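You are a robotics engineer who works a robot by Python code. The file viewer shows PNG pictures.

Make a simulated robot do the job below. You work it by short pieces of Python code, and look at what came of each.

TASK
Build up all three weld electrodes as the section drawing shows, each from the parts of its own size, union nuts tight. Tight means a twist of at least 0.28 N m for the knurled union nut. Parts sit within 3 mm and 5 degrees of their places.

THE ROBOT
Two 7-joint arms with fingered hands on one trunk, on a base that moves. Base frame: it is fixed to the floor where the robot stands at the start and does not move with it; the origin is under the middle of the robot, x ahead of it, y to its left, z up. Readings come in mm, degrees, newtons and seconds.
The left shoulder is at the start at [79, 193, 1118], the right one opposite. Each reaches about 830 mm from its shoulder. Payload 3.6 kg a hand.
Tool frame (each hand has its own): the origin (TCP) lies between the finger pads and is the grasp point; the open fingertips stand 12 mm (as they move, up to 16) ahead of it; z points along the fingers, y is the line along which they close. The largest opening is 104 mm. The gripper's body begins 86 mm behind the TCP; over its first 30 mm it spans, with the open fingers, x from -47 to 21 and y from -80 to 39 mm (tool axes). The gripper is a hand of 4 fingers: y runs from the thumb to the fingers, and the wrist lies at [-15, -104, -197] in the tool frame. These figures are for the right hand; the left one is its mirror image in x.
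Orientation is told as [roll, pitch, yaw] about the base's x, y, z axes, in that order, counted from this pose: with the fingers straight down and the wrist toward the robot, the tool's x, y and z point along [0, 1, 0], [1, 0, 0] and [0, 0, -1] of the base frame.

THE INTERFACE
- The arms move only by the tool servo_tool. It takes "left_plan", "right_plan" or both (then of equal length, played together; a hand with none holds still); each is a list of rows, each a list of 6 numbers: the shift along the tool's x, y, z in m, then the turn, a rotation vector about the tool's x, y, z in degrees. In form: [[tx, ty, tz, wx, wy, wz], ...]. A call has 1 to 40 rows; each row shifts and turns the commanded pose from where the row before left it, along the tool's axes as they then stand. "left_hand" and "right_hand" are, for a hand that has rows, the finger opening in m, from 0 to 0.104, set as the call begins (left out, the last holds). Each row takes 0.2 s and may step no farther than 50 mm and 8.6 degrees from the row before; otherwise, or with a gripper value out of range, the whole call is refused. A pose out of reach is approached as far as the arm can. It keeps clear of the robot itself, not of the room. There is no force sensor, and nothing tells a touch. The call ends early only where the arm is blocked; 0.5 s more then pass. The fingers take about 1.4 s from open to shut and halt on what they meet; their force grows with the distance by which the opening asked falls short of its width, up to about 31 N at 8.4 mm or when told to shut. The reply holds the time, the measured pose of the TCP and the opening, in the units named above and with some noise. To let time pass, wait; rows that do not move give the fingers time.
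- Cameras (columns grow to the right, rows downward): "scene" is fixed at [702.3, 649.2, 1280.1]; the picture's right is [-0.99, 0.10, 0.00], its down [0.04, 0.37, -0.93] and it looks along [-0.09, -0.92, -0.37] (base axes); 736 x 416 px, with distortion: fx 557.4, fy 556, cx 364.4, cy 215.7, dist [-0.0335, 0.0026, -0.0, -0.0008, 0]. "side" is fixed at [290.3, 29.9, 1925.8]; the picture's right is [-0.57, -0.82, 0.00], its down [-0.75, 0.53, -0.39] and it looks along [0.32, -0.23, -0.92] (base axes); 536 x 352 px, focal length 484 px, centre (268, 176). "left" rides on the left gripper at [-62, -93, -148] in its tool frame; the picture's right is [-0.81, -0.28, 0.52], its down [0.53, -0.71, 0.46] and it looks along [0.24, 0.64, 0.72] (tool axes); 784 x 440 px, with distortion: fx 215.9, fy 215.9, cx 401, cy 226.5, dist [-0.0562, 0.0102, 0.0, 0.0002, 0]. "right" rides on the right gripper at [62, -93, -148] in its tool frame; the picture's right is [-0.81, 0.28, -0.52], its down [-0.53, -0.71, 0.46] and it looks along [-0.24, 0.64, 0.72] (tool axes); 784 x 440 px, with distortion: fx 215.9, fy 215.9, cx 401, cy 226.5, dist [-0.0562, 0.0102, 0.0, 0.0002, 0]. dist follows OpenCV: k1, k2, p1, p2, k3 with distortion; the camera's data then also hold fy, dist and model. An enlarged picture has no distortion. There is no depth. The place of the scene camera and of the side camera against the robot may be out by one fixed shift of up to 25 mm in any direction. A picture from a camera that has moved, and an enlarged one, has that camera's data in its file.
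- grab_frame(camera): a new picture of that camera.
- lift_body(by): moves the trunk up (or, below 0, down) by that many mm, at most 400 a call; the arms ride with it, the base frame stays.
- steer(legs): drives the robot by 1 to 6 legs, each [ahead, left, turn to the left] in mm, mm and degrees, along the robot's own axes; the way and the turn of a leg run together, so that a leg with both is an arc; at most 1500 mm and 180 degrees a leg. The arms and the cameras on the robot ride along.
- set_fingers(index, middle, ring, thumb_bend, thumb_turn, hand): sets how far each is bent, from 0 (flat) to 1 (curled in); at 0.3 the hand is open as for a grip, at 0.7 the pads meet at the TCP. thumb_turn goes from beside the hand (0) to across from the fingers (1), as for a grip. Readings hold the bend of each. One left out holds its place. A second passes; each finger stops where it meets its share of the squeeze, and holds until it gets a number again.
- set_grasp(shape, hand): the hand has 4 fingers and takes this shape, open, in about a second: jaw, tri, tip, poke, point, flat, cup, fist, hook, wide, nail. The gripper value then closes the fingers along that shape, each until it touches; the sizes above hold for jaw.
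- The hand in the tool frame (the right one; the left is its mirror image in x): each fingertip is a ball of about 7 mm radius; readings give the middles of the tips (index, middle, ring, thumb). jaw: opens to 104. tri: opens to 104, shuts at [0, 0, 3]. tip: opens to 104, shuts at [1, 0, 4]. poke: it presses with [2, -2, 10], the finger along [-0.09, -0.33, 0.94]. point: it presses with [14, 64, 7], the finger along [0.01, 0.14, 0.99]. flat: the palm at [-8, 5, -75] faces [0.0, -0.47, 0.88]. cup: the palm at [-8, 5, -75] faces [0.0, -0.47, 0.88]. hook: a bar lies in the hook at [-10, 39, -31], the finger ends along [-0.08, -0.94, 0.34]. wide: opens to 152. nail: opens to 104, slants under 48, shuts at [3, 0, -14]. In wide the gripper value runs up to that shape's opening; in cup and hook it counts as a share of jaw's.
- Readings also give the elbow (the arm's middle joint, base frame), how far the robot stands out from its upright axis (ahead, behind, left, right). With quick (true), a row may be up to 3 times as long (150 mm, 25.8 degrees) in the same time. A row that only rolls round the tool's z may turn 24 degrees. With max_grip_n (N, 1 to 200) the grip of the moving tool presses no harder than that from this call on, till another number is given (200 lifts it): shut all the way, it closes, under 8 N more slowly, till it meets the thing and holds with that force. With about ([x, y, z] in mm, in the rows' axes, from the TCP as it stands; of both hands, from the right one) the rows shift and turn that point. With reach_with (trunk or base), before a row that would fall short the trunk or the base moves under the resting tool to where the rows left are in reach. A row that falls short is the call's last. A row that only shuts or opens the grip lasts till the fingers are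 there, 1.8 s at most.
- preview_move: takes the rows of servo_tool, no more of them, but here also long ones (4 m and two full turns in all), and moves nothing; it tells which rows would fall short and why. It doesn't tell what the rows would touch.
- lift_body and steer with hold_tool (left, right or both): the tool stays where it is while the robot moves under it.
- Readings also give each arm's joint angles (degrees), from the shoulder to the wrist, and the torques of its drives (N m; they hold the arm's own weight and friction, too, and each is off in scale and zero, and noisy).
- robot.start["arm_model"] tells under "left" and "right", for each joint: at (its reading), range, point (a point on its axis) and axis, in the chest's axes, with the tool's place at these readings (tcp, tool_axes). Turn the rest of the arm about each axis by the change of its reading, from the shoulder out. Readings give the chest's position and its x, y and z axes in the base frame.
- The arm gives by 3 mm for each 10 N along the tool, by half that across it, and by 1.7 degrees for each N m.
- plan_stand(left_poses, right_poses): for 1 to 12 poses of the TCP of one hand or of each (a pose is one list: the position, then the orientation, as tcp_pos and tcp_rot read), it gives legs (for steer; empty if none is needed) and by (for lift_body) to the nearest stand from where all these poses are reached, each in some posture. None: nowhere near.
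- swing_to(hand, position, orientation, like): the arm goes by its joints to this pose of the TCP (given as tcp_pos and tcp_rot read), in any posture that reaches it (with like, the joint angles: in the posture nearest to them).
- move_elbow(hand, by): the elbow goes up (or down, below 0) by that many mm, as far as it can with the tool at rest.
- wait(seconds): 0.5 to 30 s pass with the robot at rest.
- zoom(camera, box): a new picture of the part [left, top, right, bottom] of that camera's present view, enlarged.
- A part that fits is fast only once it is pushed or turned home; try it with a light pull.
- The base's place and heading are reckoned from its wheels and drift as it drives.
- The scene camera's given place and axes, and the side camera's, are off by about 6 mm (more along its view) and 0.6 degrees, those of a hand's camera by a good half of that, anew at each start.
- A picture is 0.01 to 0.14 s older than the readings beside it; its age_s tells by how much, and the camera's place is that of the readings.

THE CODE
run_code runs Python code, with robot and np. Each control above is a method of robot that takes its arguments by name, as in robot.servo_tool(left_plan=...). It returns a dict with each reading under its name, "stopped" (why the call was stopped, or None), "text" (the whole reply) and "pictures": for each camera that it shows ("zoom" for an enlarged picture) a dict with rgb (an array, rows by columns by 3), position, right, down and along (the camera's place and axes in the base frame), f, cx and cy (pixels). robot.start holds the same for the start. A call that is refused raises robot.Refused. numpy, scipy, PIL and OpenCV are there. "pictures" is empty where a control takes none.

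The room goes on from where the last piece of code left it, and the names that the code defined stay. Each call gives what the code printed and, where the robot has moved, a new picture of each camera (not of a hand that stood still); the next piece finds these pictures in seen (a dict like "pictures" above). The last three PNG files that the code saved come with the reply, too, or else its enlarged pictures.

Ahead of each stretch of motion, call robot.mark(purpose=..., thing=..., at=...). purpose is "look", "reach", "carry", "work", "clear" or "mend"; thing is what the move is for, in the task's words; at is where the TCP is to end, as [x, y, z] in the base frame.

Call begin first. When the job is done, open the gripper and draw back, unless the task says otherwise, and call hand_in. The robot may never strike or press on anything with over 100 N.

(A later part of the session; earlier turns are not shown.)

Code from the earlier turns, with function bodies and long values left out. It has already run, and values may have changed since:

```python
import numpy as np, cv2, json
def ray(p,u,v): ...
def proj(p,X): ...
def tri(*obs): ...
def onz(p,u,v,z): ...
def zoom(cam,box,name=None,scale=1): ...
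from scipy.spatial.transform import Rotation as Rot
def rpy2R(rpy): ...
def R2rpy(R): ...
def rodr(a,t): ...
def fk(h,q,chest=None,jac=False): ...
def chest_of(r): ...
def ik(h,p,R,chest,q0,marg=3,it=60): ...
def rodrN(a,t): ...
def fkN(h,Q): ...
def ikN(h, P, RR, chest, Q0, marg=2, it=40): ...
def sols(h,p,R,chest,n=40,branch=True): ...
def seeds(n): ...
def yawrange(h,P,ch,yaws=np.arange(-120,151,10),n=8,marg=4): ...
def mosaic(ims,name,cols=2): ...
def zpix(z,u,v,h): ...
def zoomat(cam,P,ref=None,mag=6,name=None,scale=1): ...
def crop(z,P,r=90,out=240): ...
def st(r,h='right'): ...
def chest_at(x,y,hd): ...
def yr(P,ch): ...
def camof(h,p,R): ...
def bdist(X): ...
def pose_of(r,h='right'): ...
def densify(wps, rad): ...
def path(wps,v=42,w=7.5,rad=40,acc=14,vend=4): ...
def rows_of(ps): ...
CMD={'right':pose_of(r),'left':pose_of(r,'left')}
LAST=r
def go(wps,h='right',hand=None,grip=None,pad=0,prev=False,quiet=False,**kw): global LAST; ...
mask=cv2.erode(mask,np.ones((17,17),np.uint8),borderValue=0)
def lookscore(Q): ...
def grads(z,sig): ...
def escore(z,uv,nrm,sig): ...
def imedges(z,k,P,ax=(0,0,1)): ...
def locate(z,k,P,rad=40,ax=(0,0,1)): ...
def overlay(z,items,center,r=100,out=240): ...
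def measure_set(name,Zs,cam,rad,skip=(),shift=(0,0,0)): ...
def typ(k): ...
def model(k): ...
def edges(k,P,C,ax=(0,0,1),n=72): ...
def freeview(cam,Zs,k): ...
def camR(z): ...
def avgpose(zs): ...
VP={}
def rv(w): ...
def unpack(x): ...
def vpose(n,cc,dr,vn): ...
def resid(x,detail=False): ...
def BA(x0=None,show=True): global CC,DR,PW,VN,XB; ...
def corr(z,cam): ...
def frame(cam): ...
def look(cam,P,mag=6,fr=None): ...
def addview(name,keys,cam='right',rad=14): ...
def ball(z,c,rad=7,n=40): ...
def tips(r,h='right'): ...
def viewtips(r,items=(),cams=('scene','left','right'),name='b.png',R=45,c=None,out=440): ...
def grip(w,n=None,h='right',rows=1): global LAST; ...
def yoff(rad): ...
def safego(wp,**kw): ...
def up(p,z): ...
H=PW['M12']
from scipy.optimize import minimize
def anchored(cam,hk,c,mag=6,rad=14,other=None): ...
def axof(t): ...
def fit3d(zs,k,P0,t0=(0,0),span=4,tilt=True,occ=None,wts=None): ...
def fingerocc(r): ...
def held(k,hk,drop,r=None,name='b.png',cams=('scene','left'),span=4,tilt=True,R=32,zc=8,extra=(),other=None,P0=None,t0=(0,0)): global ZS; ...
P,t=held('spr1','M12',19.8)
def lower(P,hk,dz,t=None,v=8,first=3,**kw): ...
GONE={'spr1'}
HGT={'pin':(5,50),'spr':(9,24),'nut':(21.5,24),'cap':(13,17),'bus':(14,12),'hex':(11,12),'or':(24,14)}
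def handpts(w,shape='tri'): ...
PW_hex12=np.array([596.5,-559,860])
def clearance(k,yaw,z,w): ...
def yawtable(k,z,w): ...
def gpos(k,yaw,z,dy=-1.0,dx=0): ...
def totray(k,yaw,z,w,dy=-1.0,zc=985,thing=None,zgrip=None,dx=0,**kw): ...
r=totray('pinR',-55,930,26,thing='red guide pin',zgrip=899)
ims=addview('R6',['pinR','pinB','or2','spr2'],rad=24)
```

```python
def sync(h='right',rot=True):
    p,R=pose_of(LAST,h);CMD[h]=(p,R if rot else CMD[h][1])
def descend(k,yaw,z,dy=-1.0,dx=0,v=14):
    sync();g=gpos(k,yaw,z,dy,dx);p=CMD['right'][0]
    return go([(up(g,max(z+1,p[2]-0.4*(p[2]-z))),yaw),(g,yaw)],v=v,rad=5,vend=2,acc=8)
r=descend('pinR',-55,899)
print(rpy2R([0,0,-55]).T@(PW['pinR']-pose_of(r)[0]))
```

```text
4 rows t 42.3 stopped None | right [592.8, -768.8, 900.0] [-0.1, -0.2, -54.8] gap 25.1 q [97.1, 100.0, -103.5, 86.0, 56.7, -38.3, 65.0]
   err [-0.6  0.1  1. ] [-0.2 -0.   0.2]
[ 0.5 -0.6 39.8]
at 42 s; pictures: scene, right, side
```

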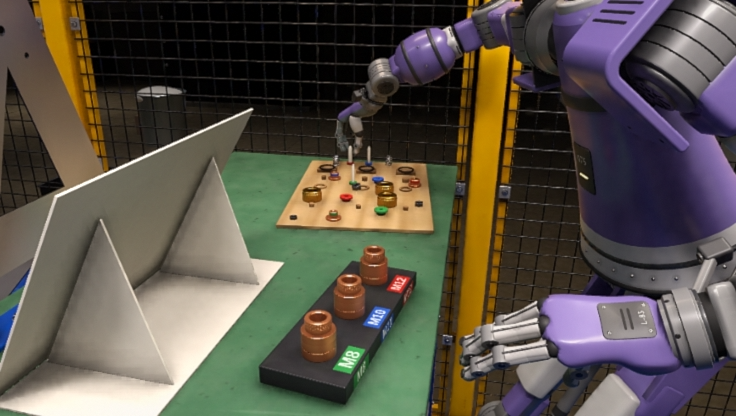

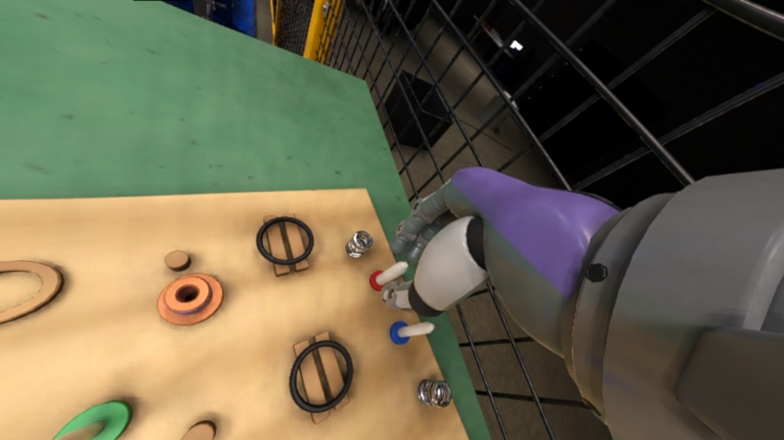

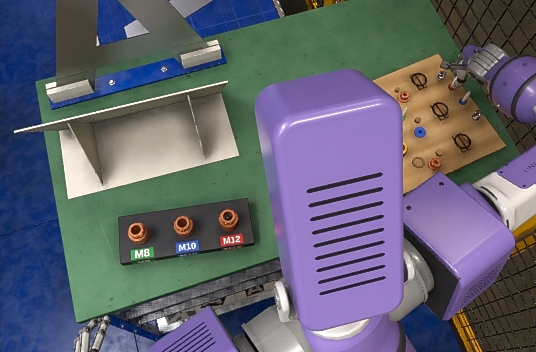

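```python
r=grip(0,8)
def inhand(k,P0,cams=('scene','right'),name='b.png',R=36,span=3):
    r=LAST;p,Rt=pose_of(r);c=P0+[0,0,model(k)[1]];zs=[look(cam,c,6 if cam!='right' else 4) for cam in cams]
    P,t,s=fit3d(zs,k,P0,span=span,occ=fingerocc(r));ims=[]
    for z in zs:
        ppm=z['f']/((c-z['position'])@z['along']);ims.append(overlay(z,[(imedges(z,k,P,axof(t))[0],(0,255,255))],proj(z,c),R*ppm,440))
    mosaic(ims,name,len(ims));print(k,'moved',(P-P0).round(1),'tilt',t.round(1),'score %.3f'%s,'in tool',(Rt.T@(P-p)).round(1));return Rt.T@(P-p),Rt.T@axof(t)
IH=inhand('pinR',PW['pinR'])
```

```text
t 44.0 stopped None | right [592.5, -766.5, 899.6] [-0.1, -0.2, -54.8] gap 1.0 q [97.0, 100.0, -103.6, 85.9, 56.7, -38.2, 65.1]
   tips [[9.2, 7.1, 5.3], [-8.9, 3.8, 3.3], [-24.7, -6.7, -60.1], [0.4, -7.7, 2.1]] [0.69, 0.71, 0.98, 0.68, 1.0] None
pinR moved [-2.4 -1.4  1.2] tilt [ 5.4 -0.6] score 0.157 in tool [-3.3  1.  38.2]
at 44 s; pictures: scene, right, side, b.png
```

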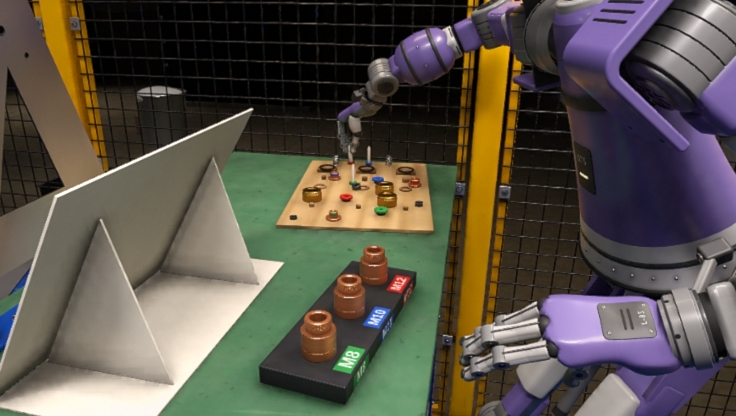

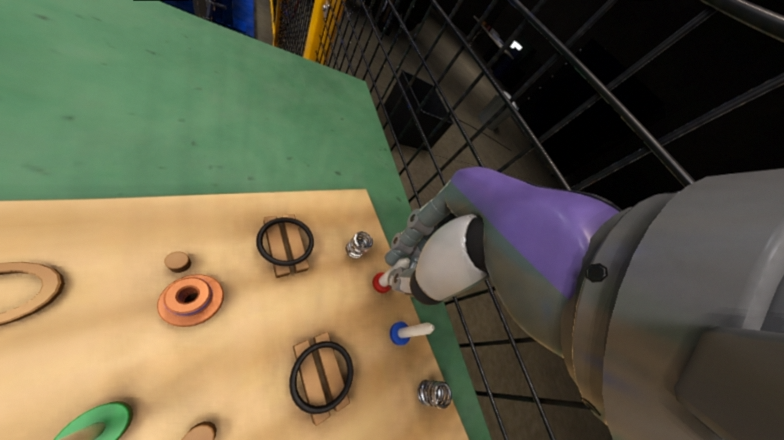

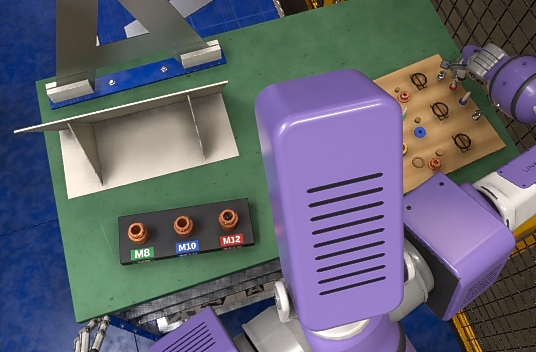

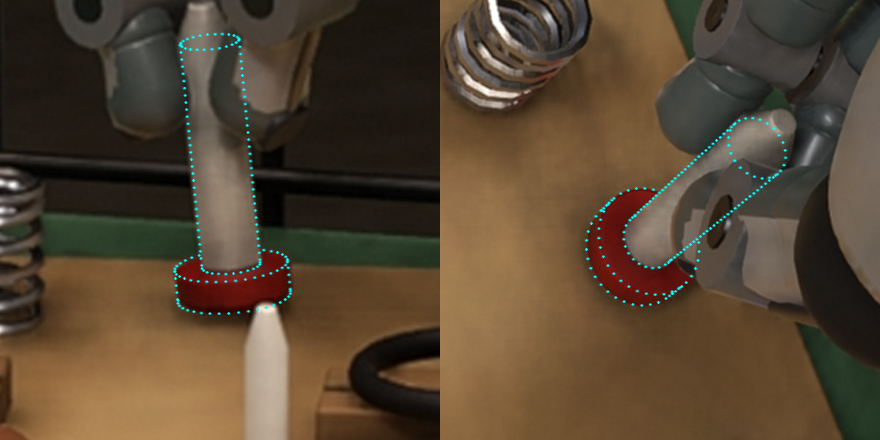

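```python
def upright(IH,yaw):
    R=rpy2R([0,0,yaw]);a=R@IH[1];w=np.cross(a,[0,0,1.]);s=np.linalg.norm(w)
    return (rv(w/s*np.degrees(np.arcsin(s))) if s>1e-6 else np.eye(3))@R
def toholder(k,hk,IH,h,thing,yaw=20,zc=None,lift=None,final=None,tilt=True,**kw):
    # h: height of the part's base over the holder's top at the pause
    sync();p0,R0_=CMD['right'];y0=R2rpy(R0_)[2];R=upright(IH,yaw) if tilt else rpy2R([0,0,yaw]);g=PW[hk]+[0,0,h]-R@IH[0]
    zc=zc or max(985,g[2]+18);GONE.add(k)
    robot.mark(purpose='carry',thing=thing,at=(g-[0,0,h-(final if final is not None else h)]).round().tolist())
    ym=0.4*y0+0.6*yaw;xv=565+104*np.cos(np.radians(ym))-15*np.sin(np.radians(ym));yv=-290+104*np.sin(np.radians(ym))
    wp=[(up(p0,lift or 915+IH[0][2]+25),R0_)]+([([xv,yv,zc-5],ym)] if p0[1]<yv-30 else [])+[(up(g,zc),R),(g,R)]
    return safego(wp,rad=[25]+[130]*(len(wp)-3)+[15],**kw)
r=toholder('pinR','M12',IH,6,'red guide pin',final=-13)
P,t=held('pinR','M12',38,P0=pose_of(r)[0]+pose_of(r)[1]@IH[0],R=42)
```

```text
NOT MOVED: right hand would fall short: row 17 (row 17: joint 4 at its end (1 is at the shoulder); short by 40.0 mm and 5.0 degrees; another posture of the arm reaches the last pose; with reach_with the robot looks for a place from which the rows are in reach)
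pinR rel holder [-17.42, -690.64, -66.84] tilt [ 2.  10.4] score 0.023 in tool [-3.7  7.7 37.5] [([-17.5, -17.5], 0.0), ([-17.5, -17.5], 0.0)]
at 44 s; pictures: scene, side, b.png
```

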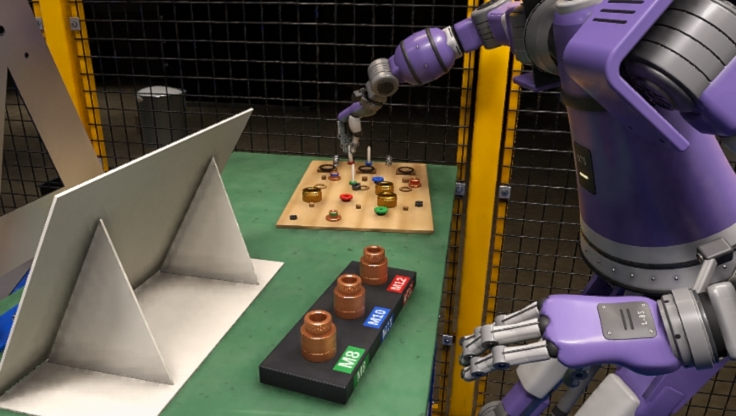

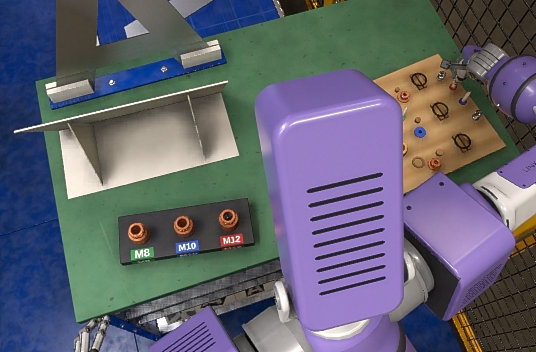

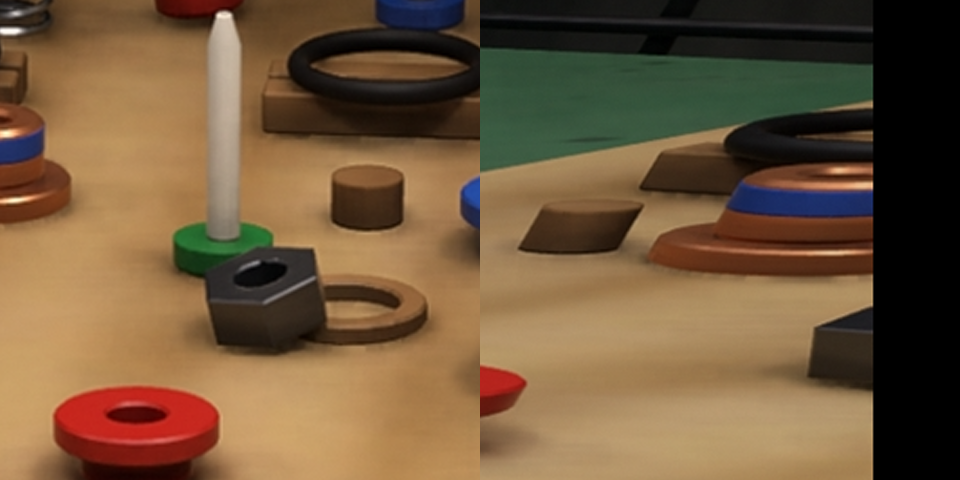

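```python
def norm_wp(wp): return [(np.array(w[0],float),w[1] if np.shape(w[1])==(3,3) else rpy2R(w[1] if np.ndim(w[1]) else [0,0,w[1]])) for w in wp]
def wdist(ps):
    ch=chest_of(LAST);sh=ch[0]+ch[1]@[20,-192.6,0];return np.array([np.linalg.norm(p+R@[-15,-104,-197]-sh) for p,R in ps])
def safego(wp,via=None,**kw):
    k2={a:b for a,b in kw.items() if a in('v','w','rad','acc','vend')};wp=norm_wp(wp)
    for it in range(9):
        ps=path([CMD['right']]+wp,**k2);d=wdist(ps)
        if via is None or d.min()>=min(262,d[:3].min()-3,d[-4:].min()-3): break
        wp[via]=(wp[via][0]+[8,2,0],wp[via][1])
    t=robot.preview_move(right_plan=rows_of(ps))['text']
    if 'short' in t: print('NOT MOVED:',t.splitlines()[0],d.round());raise RuntimeError('not moved')
    return go(wp,**kw)
YH={'M12':0,'M10':10,'M8':20}
def totray(k,yaw,z,w,dy=-1.0,zc=985,thing=None,zgrip=None,dx=0,**kw):
    p0=CMD['right'][0];y0=R2rpy(CMD['right'][1])[2];g=gpos(k,yaw,z,dy,dx)
    robot.mark(purpose='reach',thing=thing or k,at=up(g,zgrip or z).round().tolist())
    ym=0.6*y0+0.4*yaw;xv=565+104*np.cos(np.radians(ym))-15*np.sin(np.radians(ym))
    wp=[(up(p0,zc),y0),([xv,-290+104*np.sin(np.radians(ym)),zc-10],ym),(up(g,max(z+25,940)),yaw),(g,yaw)]
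    return safego(wp,via=1,hand=w,rad=[20,130,25],**kw)
def toholder(k,hk,IH,h,thing,yaw=None,zc=None,lift=None,final=None,tilt=True,**kw):
    yaw=YH[hk] if yaw is None else yaw
    sync();p0,R0_=CMD['right'];y0=R2rpy(R0_)[2];R=upright(IH,yaw) if tilt else rpy2R([0,0,yaw]);g=PW[hk]+[0,0,h]-R@IH[0]
    zc=zc or max(985,g[2]+16);GONE.add(k)
    robot.mark(purpose='carry',thing=thing,at=(g-[0,0,h-(final if final is not None else h)]).round().tolist())
    ym=0.4*y0+0.6*yaw;xv=565+104*np.cos(np.radians(ym))-15*np.sin(np.radians(ym));yv=-290+104*np.sin(np.radians(ym))
    wp=[(up(p0,lift or 915+IH[0][2]+20),R0_),([xv,yv,zc-5],ym),(up(g,zc),R),(g,R)]
    return safego(wp,via=1,rad=[25,130,14],**kw)
def inh(IH,r=None):
    p,R=pose_of(r or LAST);a=R@IH[1];return dict(P0=p+R@IH[0],t0=np.degrees(np.arctan(a[:2]/a[2])))
r=toholder('pinR','M12',IH,6,'red guide pin',final=-13)
P,t=held('pinR','M12',38,R=42,**inh(IH))
```

```text
22 rows t 48.9 stopped None | right [610.0, -85.4, 974.3] [4.1, -3.7, -0.2] gap 1.0 q [98.7, 24.6, -95.8, 140.4, 34.3, -105.4, 111.4]
   err [ 2.2 -1.6  1.1] [ 0.1  0.1 -0.1]
pinR rel holder [0.47, -2.14, 7.69] tilt [ 4.3 -0.1] score 0.139 in tool [-3.9 -0.6 37.5] [([0.8, -0.6], 0.13), ([-1.5, -4.1], 0.14)]
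at 49 s; pictures: scene, right, side, b.png
```

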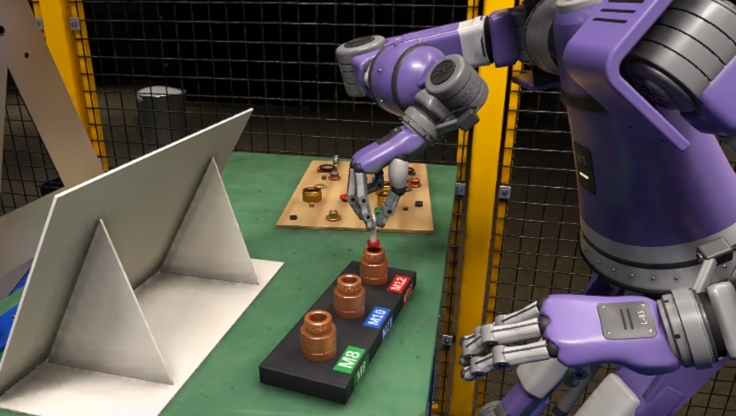

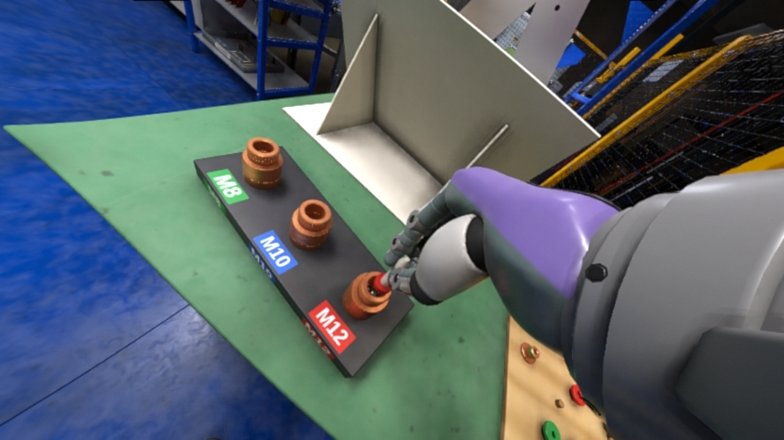

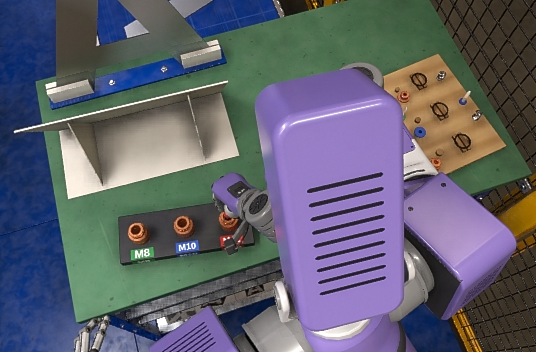

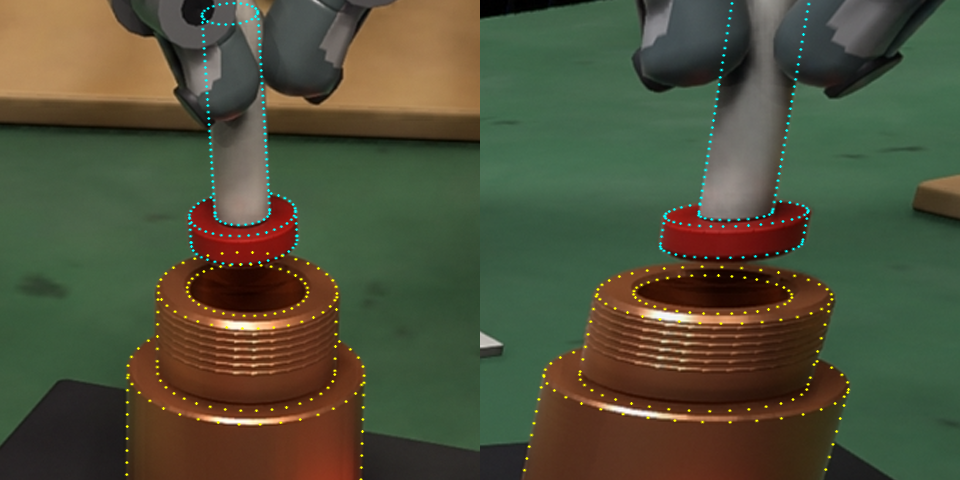

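```python
def align(P,hk,h,t=None,off=(0,0),v=8,**kw):
    sync();p,R=CMD['right'];d=PW[hk]+[off[0],off[1],h]-P
    if t is not None:
        Q=rv([t[1],-t[0],0]);p=P+Q@(p-P);R=Q@R
    return go([(p+d,R)],v=v,vend=2,acc=6,w=3,**kw)
def asIH(P,t,r=None):
    p,R=pose_of(r or LAST);return R.T@(P-p),R.T@axof(t)
IH=asIH(P,t)
r=align(P,'M12',1.5,t*0.8);print(r['chest position'],r['robot x, y, heading'])
P,t=held('pinR','M12',38,R=42,span=2,**inh(IH))
```

```text
3 rows t 49.8 stopped None | right [607.0, -83.9, 966.4] [3.9, -6.9, -0.3] gap 1.0 q [97.9, 23.0, -99.0, 141.4, 29.0, -108.2, 113.3]
   err [-0.3 -0.7 -1.5] [-0.1  0.2 -0.1]
[289.7, -88.5, 1238.4] [255.8, -87.6, -0.0]
pinR rel holder [-1.16, -0.82, 1.64] tilt [0.5 0.8] score 0.123 in tool [-3.8 -1.1 35.7] [([0.8, -0.8], 0.13), ([-0.9, -4.3], 0.14)]
at 50 s; pictures: scene, right, side, b.png
```

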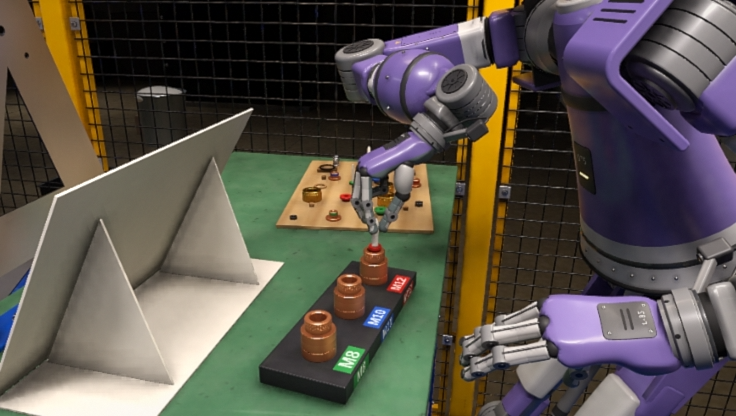

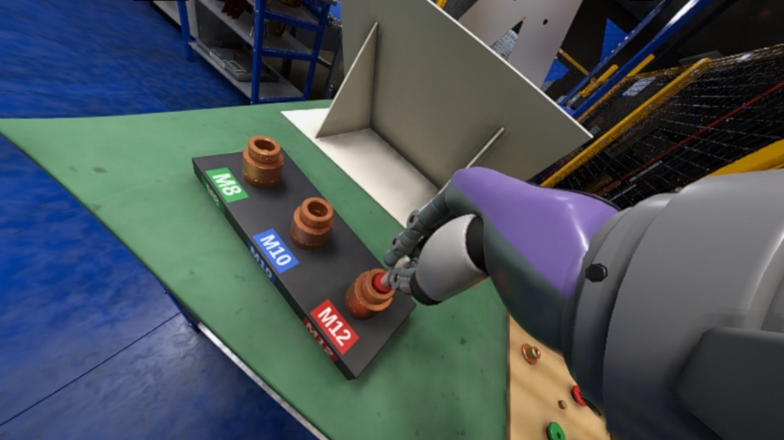

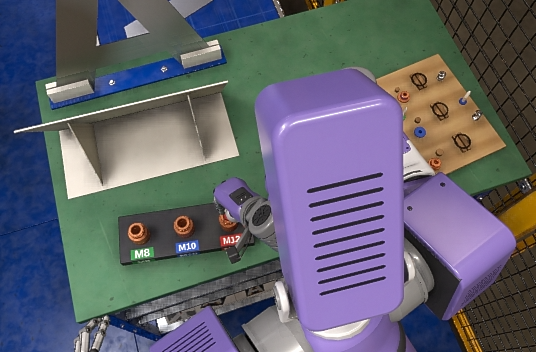

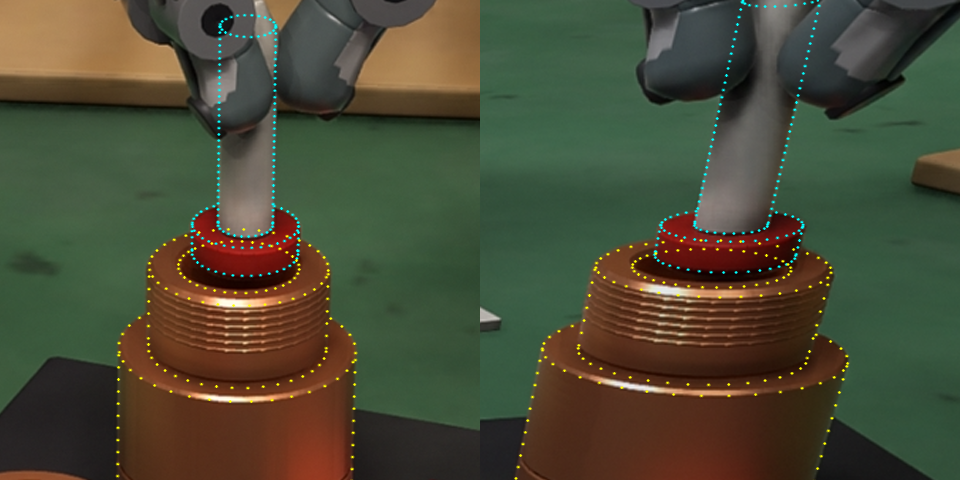

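```python
def cmpv(pc,Rc,p,rpy):
    R=rpy2R(rpy);print((R.T@(pc-np.array(p))).round(2).tolist(),np.degrees(Rot.from_matrix(R.T@Rc).as_rotvec()).round(2).tolist())
cmpv(*VP['R0'][2:],[341.3,-446.3,1062.0],[0,0,-0.1]);cmpv(*VP['R1'][2:],[342.6,-445.9,1171.3],[.1,.1,0]);cmpv(*VP['R2'][2:],[597.8,-534.4,1171.5],[0,0,.1])
cmpv(*VP['R4'][2:],[525.7,-340.9,904.5],[-.1,-.1,70.1]);cmpv(*VP['R5'][2:],[611.5,-83.8,956.3],[-.3,-.1,20.3]);cmpv(*VP['R6'][2:],[596.6,-768.7,927.9],[.4,0,-54.9])
for z in (r['pictures']['right'],seen['right'],robot.grab_frame(camera='right')['pictures']['right'],robot.grab_frame(camera='right')['pictures']['right']):
    cmpv(z['position'],Rot.from_matrix(camR(z)).as_matrix(),r['right_tcp_pos'],r['right_tcp_rot'])
g=robot.grab_frame(camera='right');print(g.keys(),g['text'])
print(r['pictures'].keys())
```

```text
[62.54, -91.11, -147.3] [-33.32, 48.31, 142.39]
[61.36, -92.46, -146.23] [-33.21, 48.19, 142.47]
[61.56, -93.29, -148.0] [-33.19, 48.21, 142.49]
[62.88, -93.85, -146.87] [-33.45, 48.14, 142.43]
[60.7, -93.86, -147.68] [-33.21, 48.32, 142.45]
[61.32, -92.57, -147.58] [-33.28, 48.29, 142.54]
Traceback (most recent call last):
  File "code42", line 6, in <module>
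    for z in (r['pictures']['right'],seen['right'],robot.grab_frame(camera='right')['pictures']['right'],robot.grab_frame(camera='right')['pictures']['right']):
              ~~~~~~~~~~~~~^^^^^^^^^
KeyError: 'right'
at 50 s; pictures: none, as the robot has not moved
```

```python
MT=np.array([61.7,-92.9,-147.3]);MR=rv([-33.28,48.24,142.46])
def campose():
    z=robot.grab_frame(camera='right')['pictures']['right'];R=Rot.from_matrix(camR(z)).as_matrix()@MR.T;return z['position']-R@MT,R
VAR=[4.,.1]
def fuse(dist=0,show=True):
    p,R=CMD['right'];pr,Rr=pose_of(LAST);pc,Rc=campose()
    pm=0.35*pr+0.65*pc;wm=0.5*(Rot.from_matrix(Rr@R.T).as_rotvec()+Rot.from_matrix(Rc@R.T).as_rotvec())
    VAR[0]+=0.03+(0.005*dist)**2+0.003*dist;VAR[1]+=0.001+(0.0005*dist)**2
    k=VAR[0]/(VAR[0]+.16);k2=VAR[1]/(VAR[1]+.004);VAR[0]*=1-k;VAR[1]*=1-k2
    if show: print('   read-cmd',(pr-p).round(1),'cam-cmd',(pc-p).round(1),'rot',np.degrees(wm).round(2).tolist())
    if np.linalg.norm(pm-p)<8 or dist>200: CMD['right']=(p+k*(pm-p),Rot.from_rotvec(k2*wm).as_matrix()@R)
def go(wps,h='right',hand=None,grip=None,pad=0,prev=False,nofuse=False,**kw):
    global LAST
    wps=[CMD[h]]+norm_wp(wps);ps=path(wps,**kw);rows=rows_of(ps)+[[0]*6]*pad
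    if prev:
        print(len(rows),'rows;',robot.preview_move(**{h+'_plan':rows})['text']);return ps
    a={h+'_plan':rows}
    if hand is not None:a[h+'_hand']=hand/1000
    if grip is not None:a['max_grip_n']=grip
    r=robot.servo_tool(**a);LAST=r;CMD[h]=ps[-1];print(len(rows),'rows',end=' ');st(r,h)
    if r['stopped'] or np.linalg.norm(pose_of(r,h)[0]-ps[-1][0])>6: print('!!',r['text'].splitlines()[-1])
    if 'commanded pose is now the measured' in r['text']: CMD[h]=pose_of(r,h);VAR[:]=[4,.1]
    if h=='right' and not nofuse: fuse(sum(np.linalg.norm(a[0]-b[0]) for a,b in zip(ps[:-1],ps[1:])))
    return r
def sync(*a,**k): pass
_po=pose_of
def cur(): return CMD['right']
def inh(IH,r=None):
    p,R=cur();a=R@IH[1];return dict(P0=p+R@IH[0],t0=np.degrees(np.arctan(a[:2]/a[2])))
def asIH(P,t,r=None):
    p,R=cur();return R.T@(P-p),R.T@axof(t)
fuse();IH=asIH(P,t)
def insert(P,hk,h,t=None,off=(0,0),v=8,first=0.5,**kw):
    p,R=CMD['right'];d=PW[hk]+[off[0],off[1],h]-P
    if t is not None:
        Q=rv([t[1],-t[0],0]);p=P+Q@(p-P);R=Q@R
    return go([(p+[d[0],d[1],-first],R),(p+d,R)],v=v,vend=1.5,acc=4,w=3,rad=.5,**kw)
r=insert(P,'M12',-12)
P,t=held('pinR','M12',38,R=42,span=2,**inh(IH))
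```

```text
read-cmd [-0.3 -0.7 -1.5] cam-cmd [-0.8 -1.7 -1.4] rot [-0.19, 0.28, -0.11]
4 rows t 50.9 stopped None | right [608.5, -83.0, 952.5] [3.7, -6.8, -0.2] gap 1.0 q [97.1, 22.8, -101.6, 140.0, 26.8, -106.6, 114.0]
   read-cmd [ 0.6  0.7 -0.4] cam-cmd [-0.6  1.   1.7] rot [-0.12, 0.03, 0.03]
pinR rel holder [-1.76, 0.54, -9.44] tilt [ 6.  -0.1] score 0.070 in tool [-3.  -2.8 32.7] [([0.5, -0.6], 0.13), ([-1.1, -3.9], 0.14)]
at 51 s; pictures: scene, right, side, b.png
```

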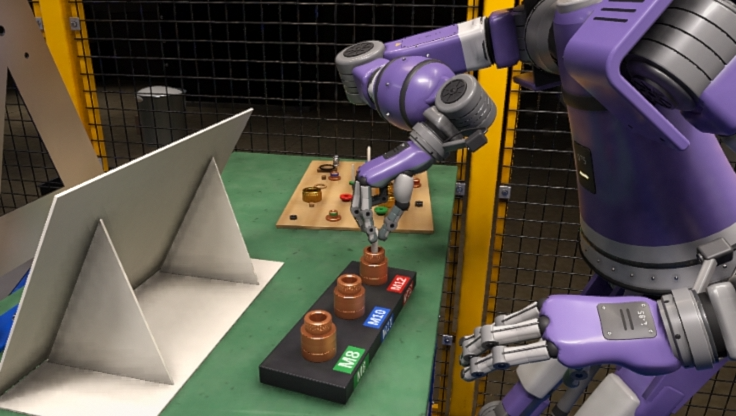

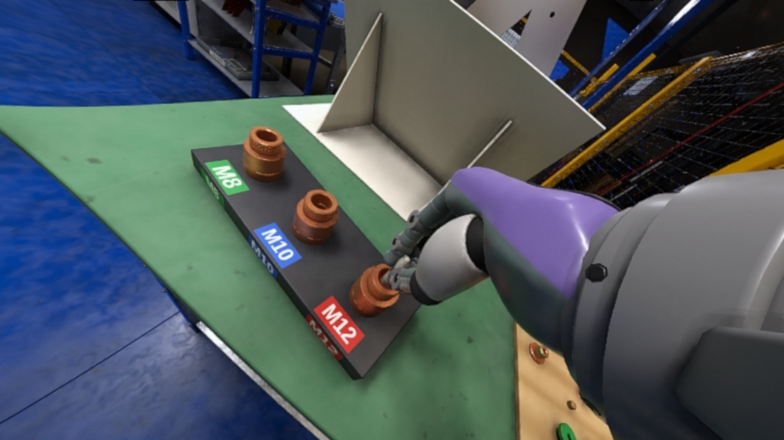

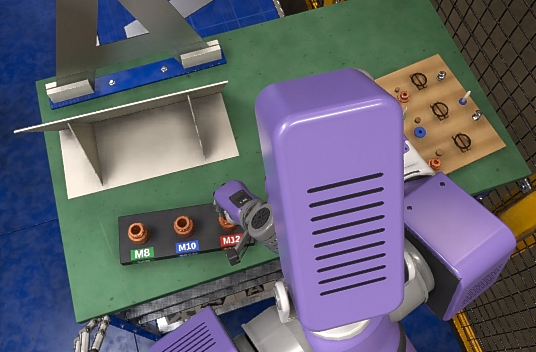

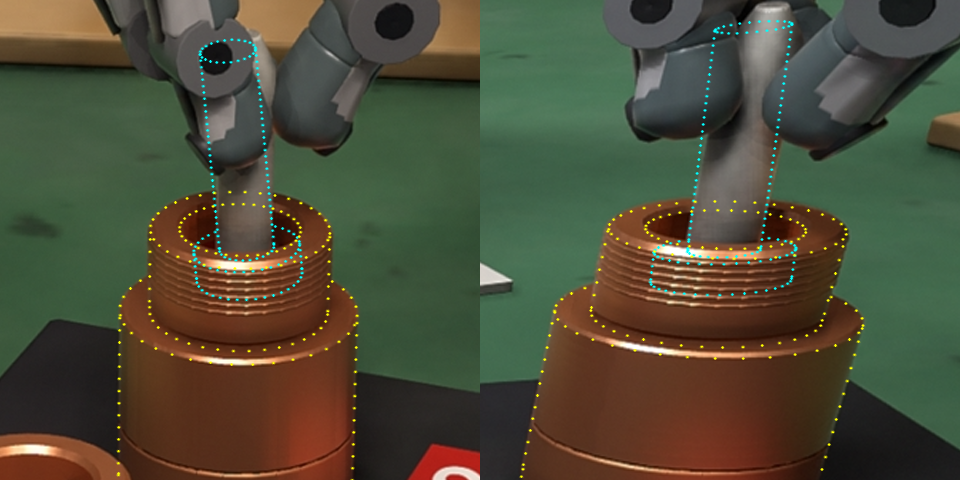

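```python
def fuse(dist=0,show=True):
    p,R=CMD['right'];pr,Rr=pose_of(LAST);pc,Rc=campose()
    pm=0.5*pr+0.5*pc;wm=0.5*(Rot.from_matrix(Rr@R.T).as_rotvec()+Rot.from_matrix(Rc@R.T).as_rotvec())
    VAR[0]+=0.02+(0.002*dist)**2+0.001*dist;VAR[1]+=0.0005+(0.0002*dist)**2
    k=VAR[0]/(VAR[0]+.25);k2=VAR[1]/(VAR[1]+.005);VAR[0]*=1-k;VAR[1]*=1-k2
    if show: print('   read-cmd',(pr-p).round(1),'cam-cmd',(pc-p).round(1),'rot',np.degrees(wm).round(2).tolist())
    if np.linalg.norm(pm-p)<8 or dist>200: CMD['right']=(p+k*(pm-p),Rot.from_rotvec(k2*wm).as_matrix()@R)
robot.mark(purpose='clear',thing='red guide pin',at=up(cur()[0],990).round().tolist())
r=grip(28);fuse()
def showholder(hk,items=(),name='c.png',R=42,dz=8,cams=('scene','left')):
    c=PW[hk]+[0,0,dz];ims=[]
    for cam in cams:
        z=anchored(cam,hk,c,6 if cam!='right' else 4);ppm=z['f']/((c-z['position'])@z['along'])
        ims.append(overlay(z,[(imedges(z,k,PW[hk]+[0,0,h])[0][::2],(0,255,255)) for k,h in items],proj(z,c),R*ppm,480))
    mosaic(ims,name,len(ims))
showholder('M12',[('pinR',-14)])
yawtable('spr3',881,32)
```

```text
t 52.2 stopped None | right [608.8, -82.7, 953.0] [3.7, -6.8, -0.2] gap 29.2 q [97.2, 22.8, -101.5, 140.0, 26.9, -106.6, 113.9]
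   tips [[9.0, 22.0, 3.6], [-9.4, 22.1, 4.4], [-25.1, -6.6, -54.9], [-0.1, -22.0, 2.9]] [0.59, 0.58, 0.95, 0.59, 1.0] None
   read-cmd [ 1.   0.5 -0.5] cam-cmd [-0.3  0.7  1.5] rot [-0.04, 0.01, 0.03]
spr3 [(-70, 14, 'or3', 499), (-50, 22, 'or3', 502), (-30, 25, 'or3', 519), (-10, 17, 'or3', 547), (10, 9, 'or3', 581), (30, 4, 'or3', 616), (50, 3, 'or3', 648), (70, 4, 'or3', 675), (90, 3, 'or3', 693)]
at 52 s; pictures: scene, right, side, c.png
```

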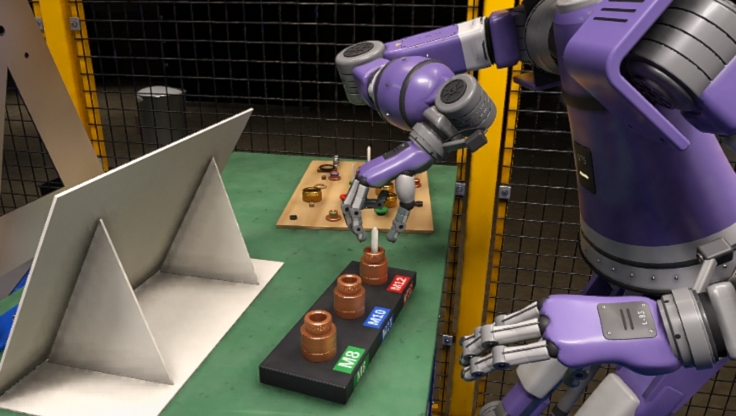

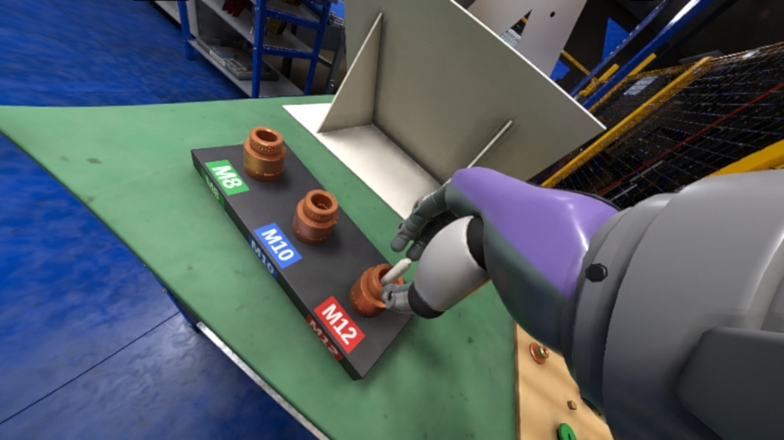

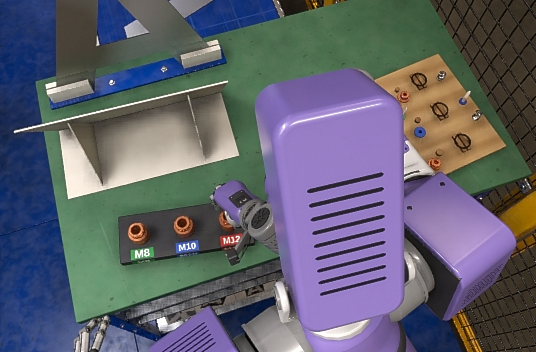

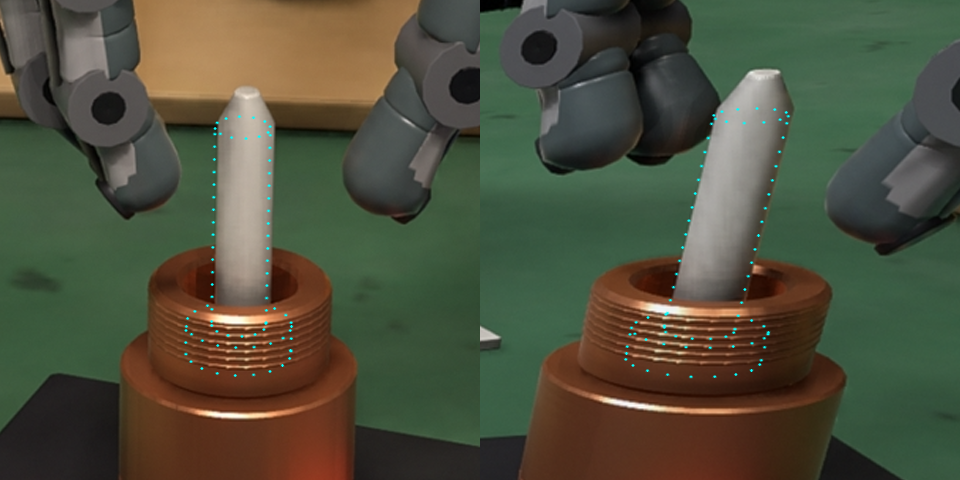

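```python
def believed_cam(z):
    p,R=cur();z=dict(z);Rc=R@MR;z.update(position=p+R@MT,right=Rc[:,0],down=Rc[:,1],along=Rc[:,2]);return corr(z,'right')
def visible(k,fr):
    c=PW[k]+[0,0,model(k)[1]]
    if (c-fr['position'])@fr['along']<50: return False
    u,v=proj(fr,c);return 40<u<740 and 40<v<400 and (mask[int(v),int(u)] and not(360<u<450 and 200<v<330))
def visfix(keys=None,name='a.png',rad=22):
    fr=believed_cam(robot.grab_frame(camera='right')['pictures']['right']);p,R=cur()
    if keys is None:
        keys=[k for k in PW if k not in GONE and k[:3] not in('hex','spr') and visible(k,fr)];keys=sorted(keys,key=lambda k:np.linalg.norm(PW[k]-p))[:5]
    A=np.eye(3)/(VAR[0]+.3);b=np.zeros(3);ims=[];Ms=[]
    for k in keys:
        ref=PW[k]+[0,0,model(k)[1]];z=believed_cam(zoomat('right',ref,fr));uv,off,s=locate(z,k,PW[k],rad)
        ppm=z['f']/((ref-z['position'])@z['along']);ims.append(overlay(z,[(imedges(z,k,PW[k])[0]+off,(0,255,255))],uv,max(30*ppm,40),160))
        if s<0.12: continue
        o,d=ray(z,*uv);M=np.eye(3)-np.outer(d,d);w=1/(0.25**2+(np.linalg.norm(ref-p)*.0015)**2);A+=M*w;b+=w*M@(ref-o);Ms.append((k,M,ref-o))
    dlt=np.linalg.solve(A,b);print('   visfix',dlt.round(1),[(k,round(float(np.linalg.norm(M@(e-dlt))),1)) for k,M,e in Ms])
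    CMD['right']=(p+dlt,R);VAR[0]=0.06
    if ims and name: mosaic(ims,name,len(ims))
def totray(k,yaw,z,w,dy=-1.0,zc=992,thing=None,zgrip=None,dx=0,**kw):
    p0,R0_=CMD['right'];y0=R2rpy(R0_)[2];g=gpos(k,yaw,z,dy,dx)
    robot.mark(purpose='reach',thing=thing or k,at=up(g,zgrip or z).round().tolist())
    ym=0.6*y0+0.4*yaw;xv=565+104*np.cos(np.radians(ym))-15*np.sin(np.radians(ym))
    wp=[(up(p0,zc),y0),([xv,-290+104*np.sin(np.radians(ym)),zc-5],ym),(up(g,max(z+25,940)),yaw),(g,yaw)]
    return safego(wp,via=1,hand=w,rad=[14,130,25],**kw)
r=totray('spr3',-25,903,32,thing='spring',zgrip=881)
visfix()
r=descend('spr3',-25,881.5)
r=grip(0,8)
IH=inhand('spr3',PW['spr3'])
```

```text
22 rows t 57.0 stopped None | right [632.7, -762.7, 900.9] [0.2, 0.0, -24.9] gap 31.9 q [92.8, 94.7, -100.2, 71.7, 103.3, -25.8, -2.1]
   read-cmd [ 0.9 -0.4 -2.1] cam-cmd [ 0.3 -1.6 -1.9] rot [0.14, -0.1, 0.09]
   visfix [ 0.7 -0.6  0.6] [('or3', 0.1), ('pinB', 0.2), ('or2', 0.2), ('capB', 0.3), ('pinG', 0.3)]
3 rows t 58.0 stopped None | right [631.7, -760.8, 880.7] [0.2, -0.1, -24.9] gap 31.9 q [90.8, 93.0, -102.4, 70.5, 106.3, -21.9, -3.4]
   read-cmd [-0.1  1.5 -0.8] cam-cmd [-0.9  0.  -1.7] rot [0.07, -0.11, 0.06]
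t 59.3 stopped None | right [631.6, -760.9, 880.9] [0.2, -0.1, -24.9] gap 12.4 q [90.8, 93.0, -102.4, 70.5, 106.2, -21.9, -3.4]
   tips [[9.3, 12.3, 3.9], [-9.0, 10.7, 4.2], [-24.5, -7.3, -55.9], [0.3, -15.9, 3.4]] [0.66, 0.67, 0.95, 0.64, 1.0] None
spr3 moved [-0.8 -0.9 -0.9] tilt [ 1.5 -3.3] score 0.080 in tool [-2.4 -0.6 21.6]
at 59 s; pictures: scene, right, side, a.png, b.png
```

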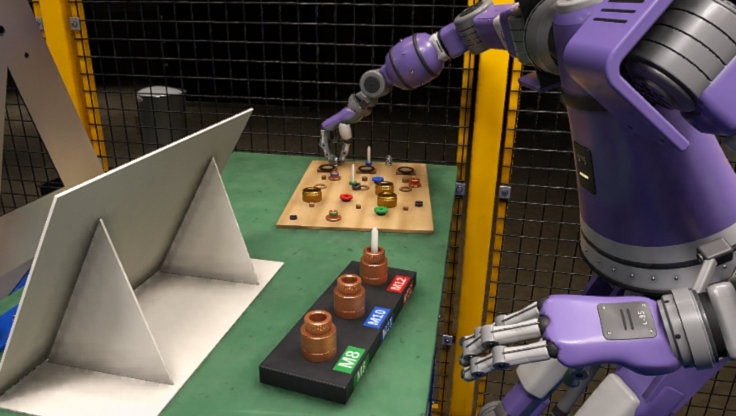

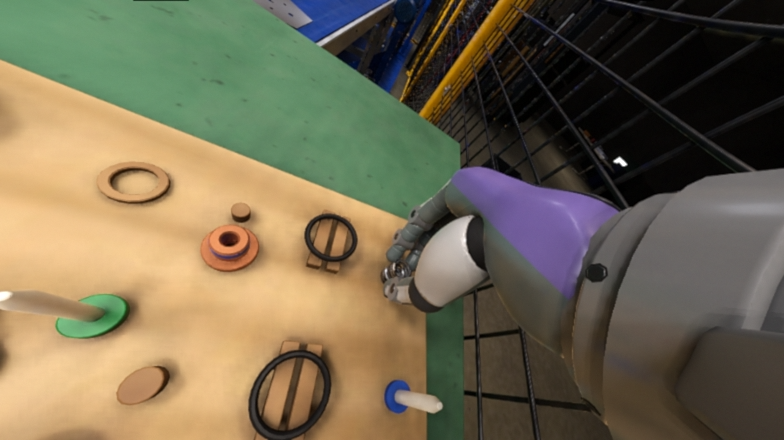

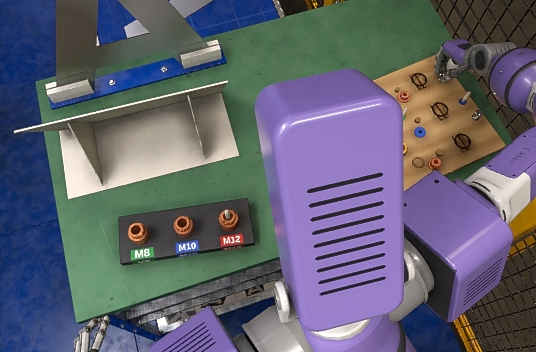

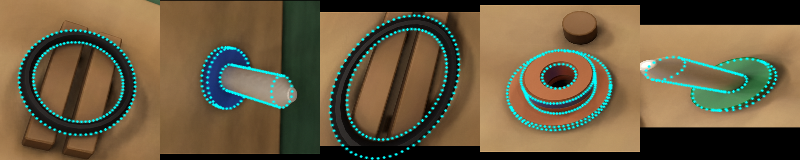

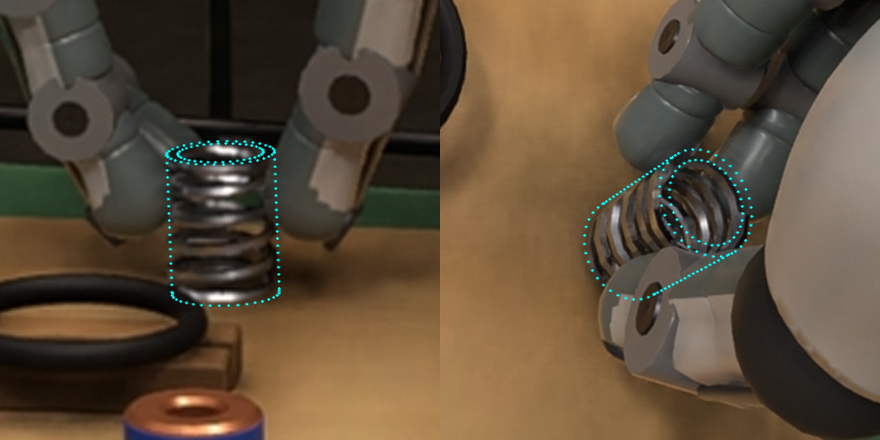

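```python
def pose_of(r,h='right'): return np.array(r[h+'_tcp_pos'],float),rpy2R(r[h+'_tcp_rot'])
def fingerocc(r):
    p,R=cur();T=np.array(r['right_fingertips']);o=[]
    for i in ((0,1,3) if r['right_shape'] in('tri','jaw') else (0,3)):
        s=1 if i!=3 else -1
        for a in (0,6,12,18): o.append((p+R@(T[i]+[0,s*a*.6-.5,-a*.8-.5]),6.5+a*.1))
    return o
def held(k,hk,IH,name='b.png',cams=('scene','left'),span=3,tilt=True,R=32,extra=(),other=None,hide=True):
    global ZS
    H=PW[hk];p,Rt=cur();a=inh(IH);P0=a['P0'];c=(P0+[0,0,model(k)[1]*.7])*.6+H*.4
    ZS=zs=[anchored(cam,hk,c,6 if cam!='right' else 4,other=other,rad=10) for cam in cams]
    P,t,s=fit3d(zs,k,P0,t0=a['t0'],span=span,tilt=tilt,occ=fingerocc(LAST));ax=axof(t);ims=[]
    for z in zs:
        ppm=z['f']/((c-z['position'])@z['along'])
        ims.append(overlay(z,[(imedges(z,k,P,ax)[0],(0,255,255)),(imedges(z,hk,H)[0][::2],(255,255,0))]+[(imedges(z,*e)[0],(255,0,255)) for e in extra],proj(z,c),R*ppm,480))
    mosaic(ims,name,len(ims))
    print(k,'rel holder',(P-H).round(2).tolist(),'tilt',t.round(1),'score %.3f'%s,'in tool',(Rt.T@(P-p)).round(1),[z['anch'] for z in zs])
    return P,t
DOWN=np.array([0,0,-1.])
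IH=(np.array([-0.5,-1.3,20.7]),DOWN)
r=toholder('spr3','M10',IH,4,'spring',final=-7,zc=995)
P,t=held('spr3','M10',IH)
```

```text
24 rows t 64.6 stopped None | right [657.2, 5.3, 954.6] [0.0, -0.1, 9.7] gap 10.9 q [100.7, 10.5, -95.8, 116.8, 39.8, -92.9, 97.0]
   read-cmd [ 0.7 -0.7  0.9] cam-cmd [-0.3  0.5  0.4] rot [0.03, -0.09, -0.3]
spr3 rel holder [0.39, 0.95, 6.05] tilt [3.2 1. ] score 0.104 in tool [ 0.5 -0.9 19.3] [([0.8, -0.4], 0.14), ([-2.0, -4.5], 0.16)]
at 65 s; pictures: scene, right, side, b.png
```

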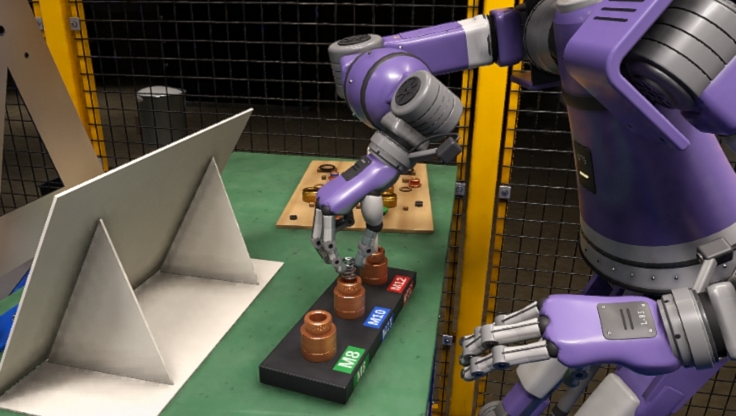

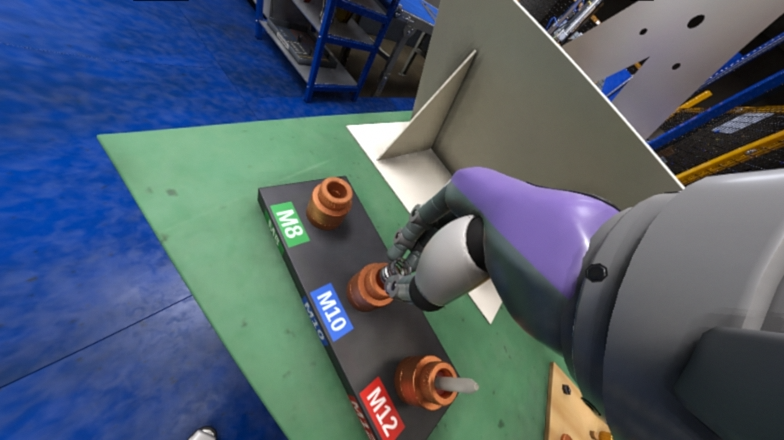

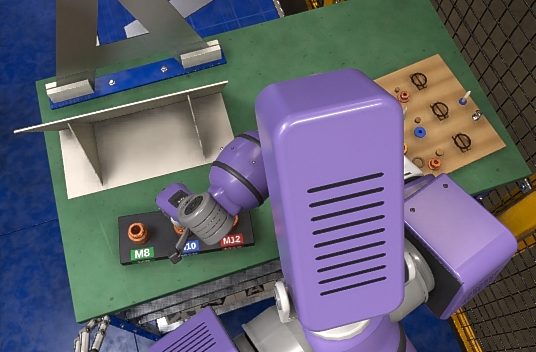

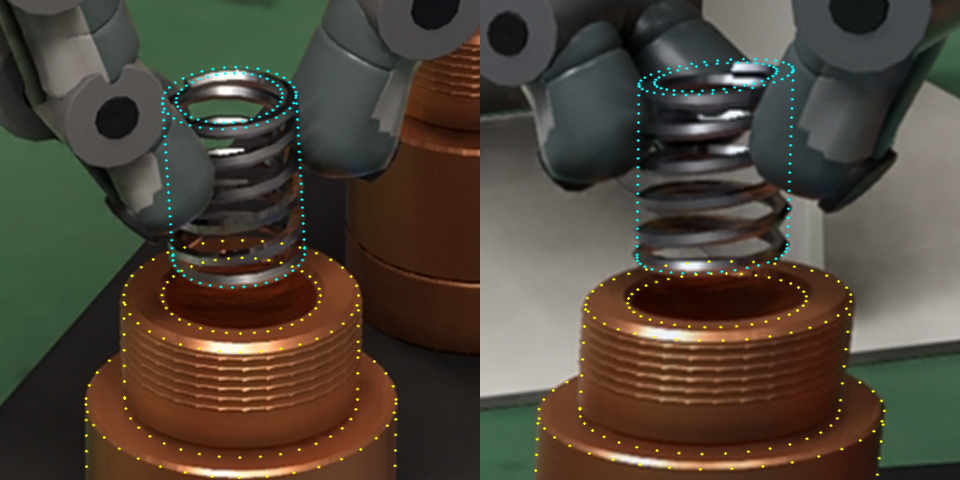

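```python
r=insert(P,'M10',-7.5,t*0.5,first=2)
robot.mark(purpose='clear',thing='spring',at=up(cur()[0],990).round().tolist())
r=grip(30)
showholder('M10',cams=('scene','right'))
yawtable('spr2',881,32)
```

```text
4 rows t 65.7 stopped None | right [655.0, 6.0, 940.3] [0.0, -1.9, 9.8] gap 10.9 q [99.1, 10.3, -98.0, 117.1, 35.6, -92.8, 98.6]
   read-cmd [-0.7  1.2 -0.5] cam-cmd [-0.8  2.5 -0.7] rot [-0.13, -0.21, -0.02]
t 67.1 stopped None | right [655.0, 5.9, 940.3] [0.0, -1.8, 9.8] gap 29.2 q [99.1, 10.3, -98.0, 117.1, 35.6, -92.8, 98.6]
   tips [[9.2, 21.9, 3.3], [-8.9, 22.0, 4.1], [-24.9, -6.6, -56.0], [-1.2, -23.4, 2.3]] [0.58, 0.58, 0.96, 0.59, 1.0] None
spr2 [(-70, 24, 'or1', 433), (-50, 14, 'pinB', 445), (-30, -1, 'pinB', 469), (-10, -5, 'pinB', 501), (10, -6, 'pinB', 536), (30, -2, 'pinB', 570), (50, 5, 'pinB', 598), (70, 13, 'pinB', 619), (90, 19, 'pinB', 630)]
at 67 s; pictures: scene, right, side, c.png
```

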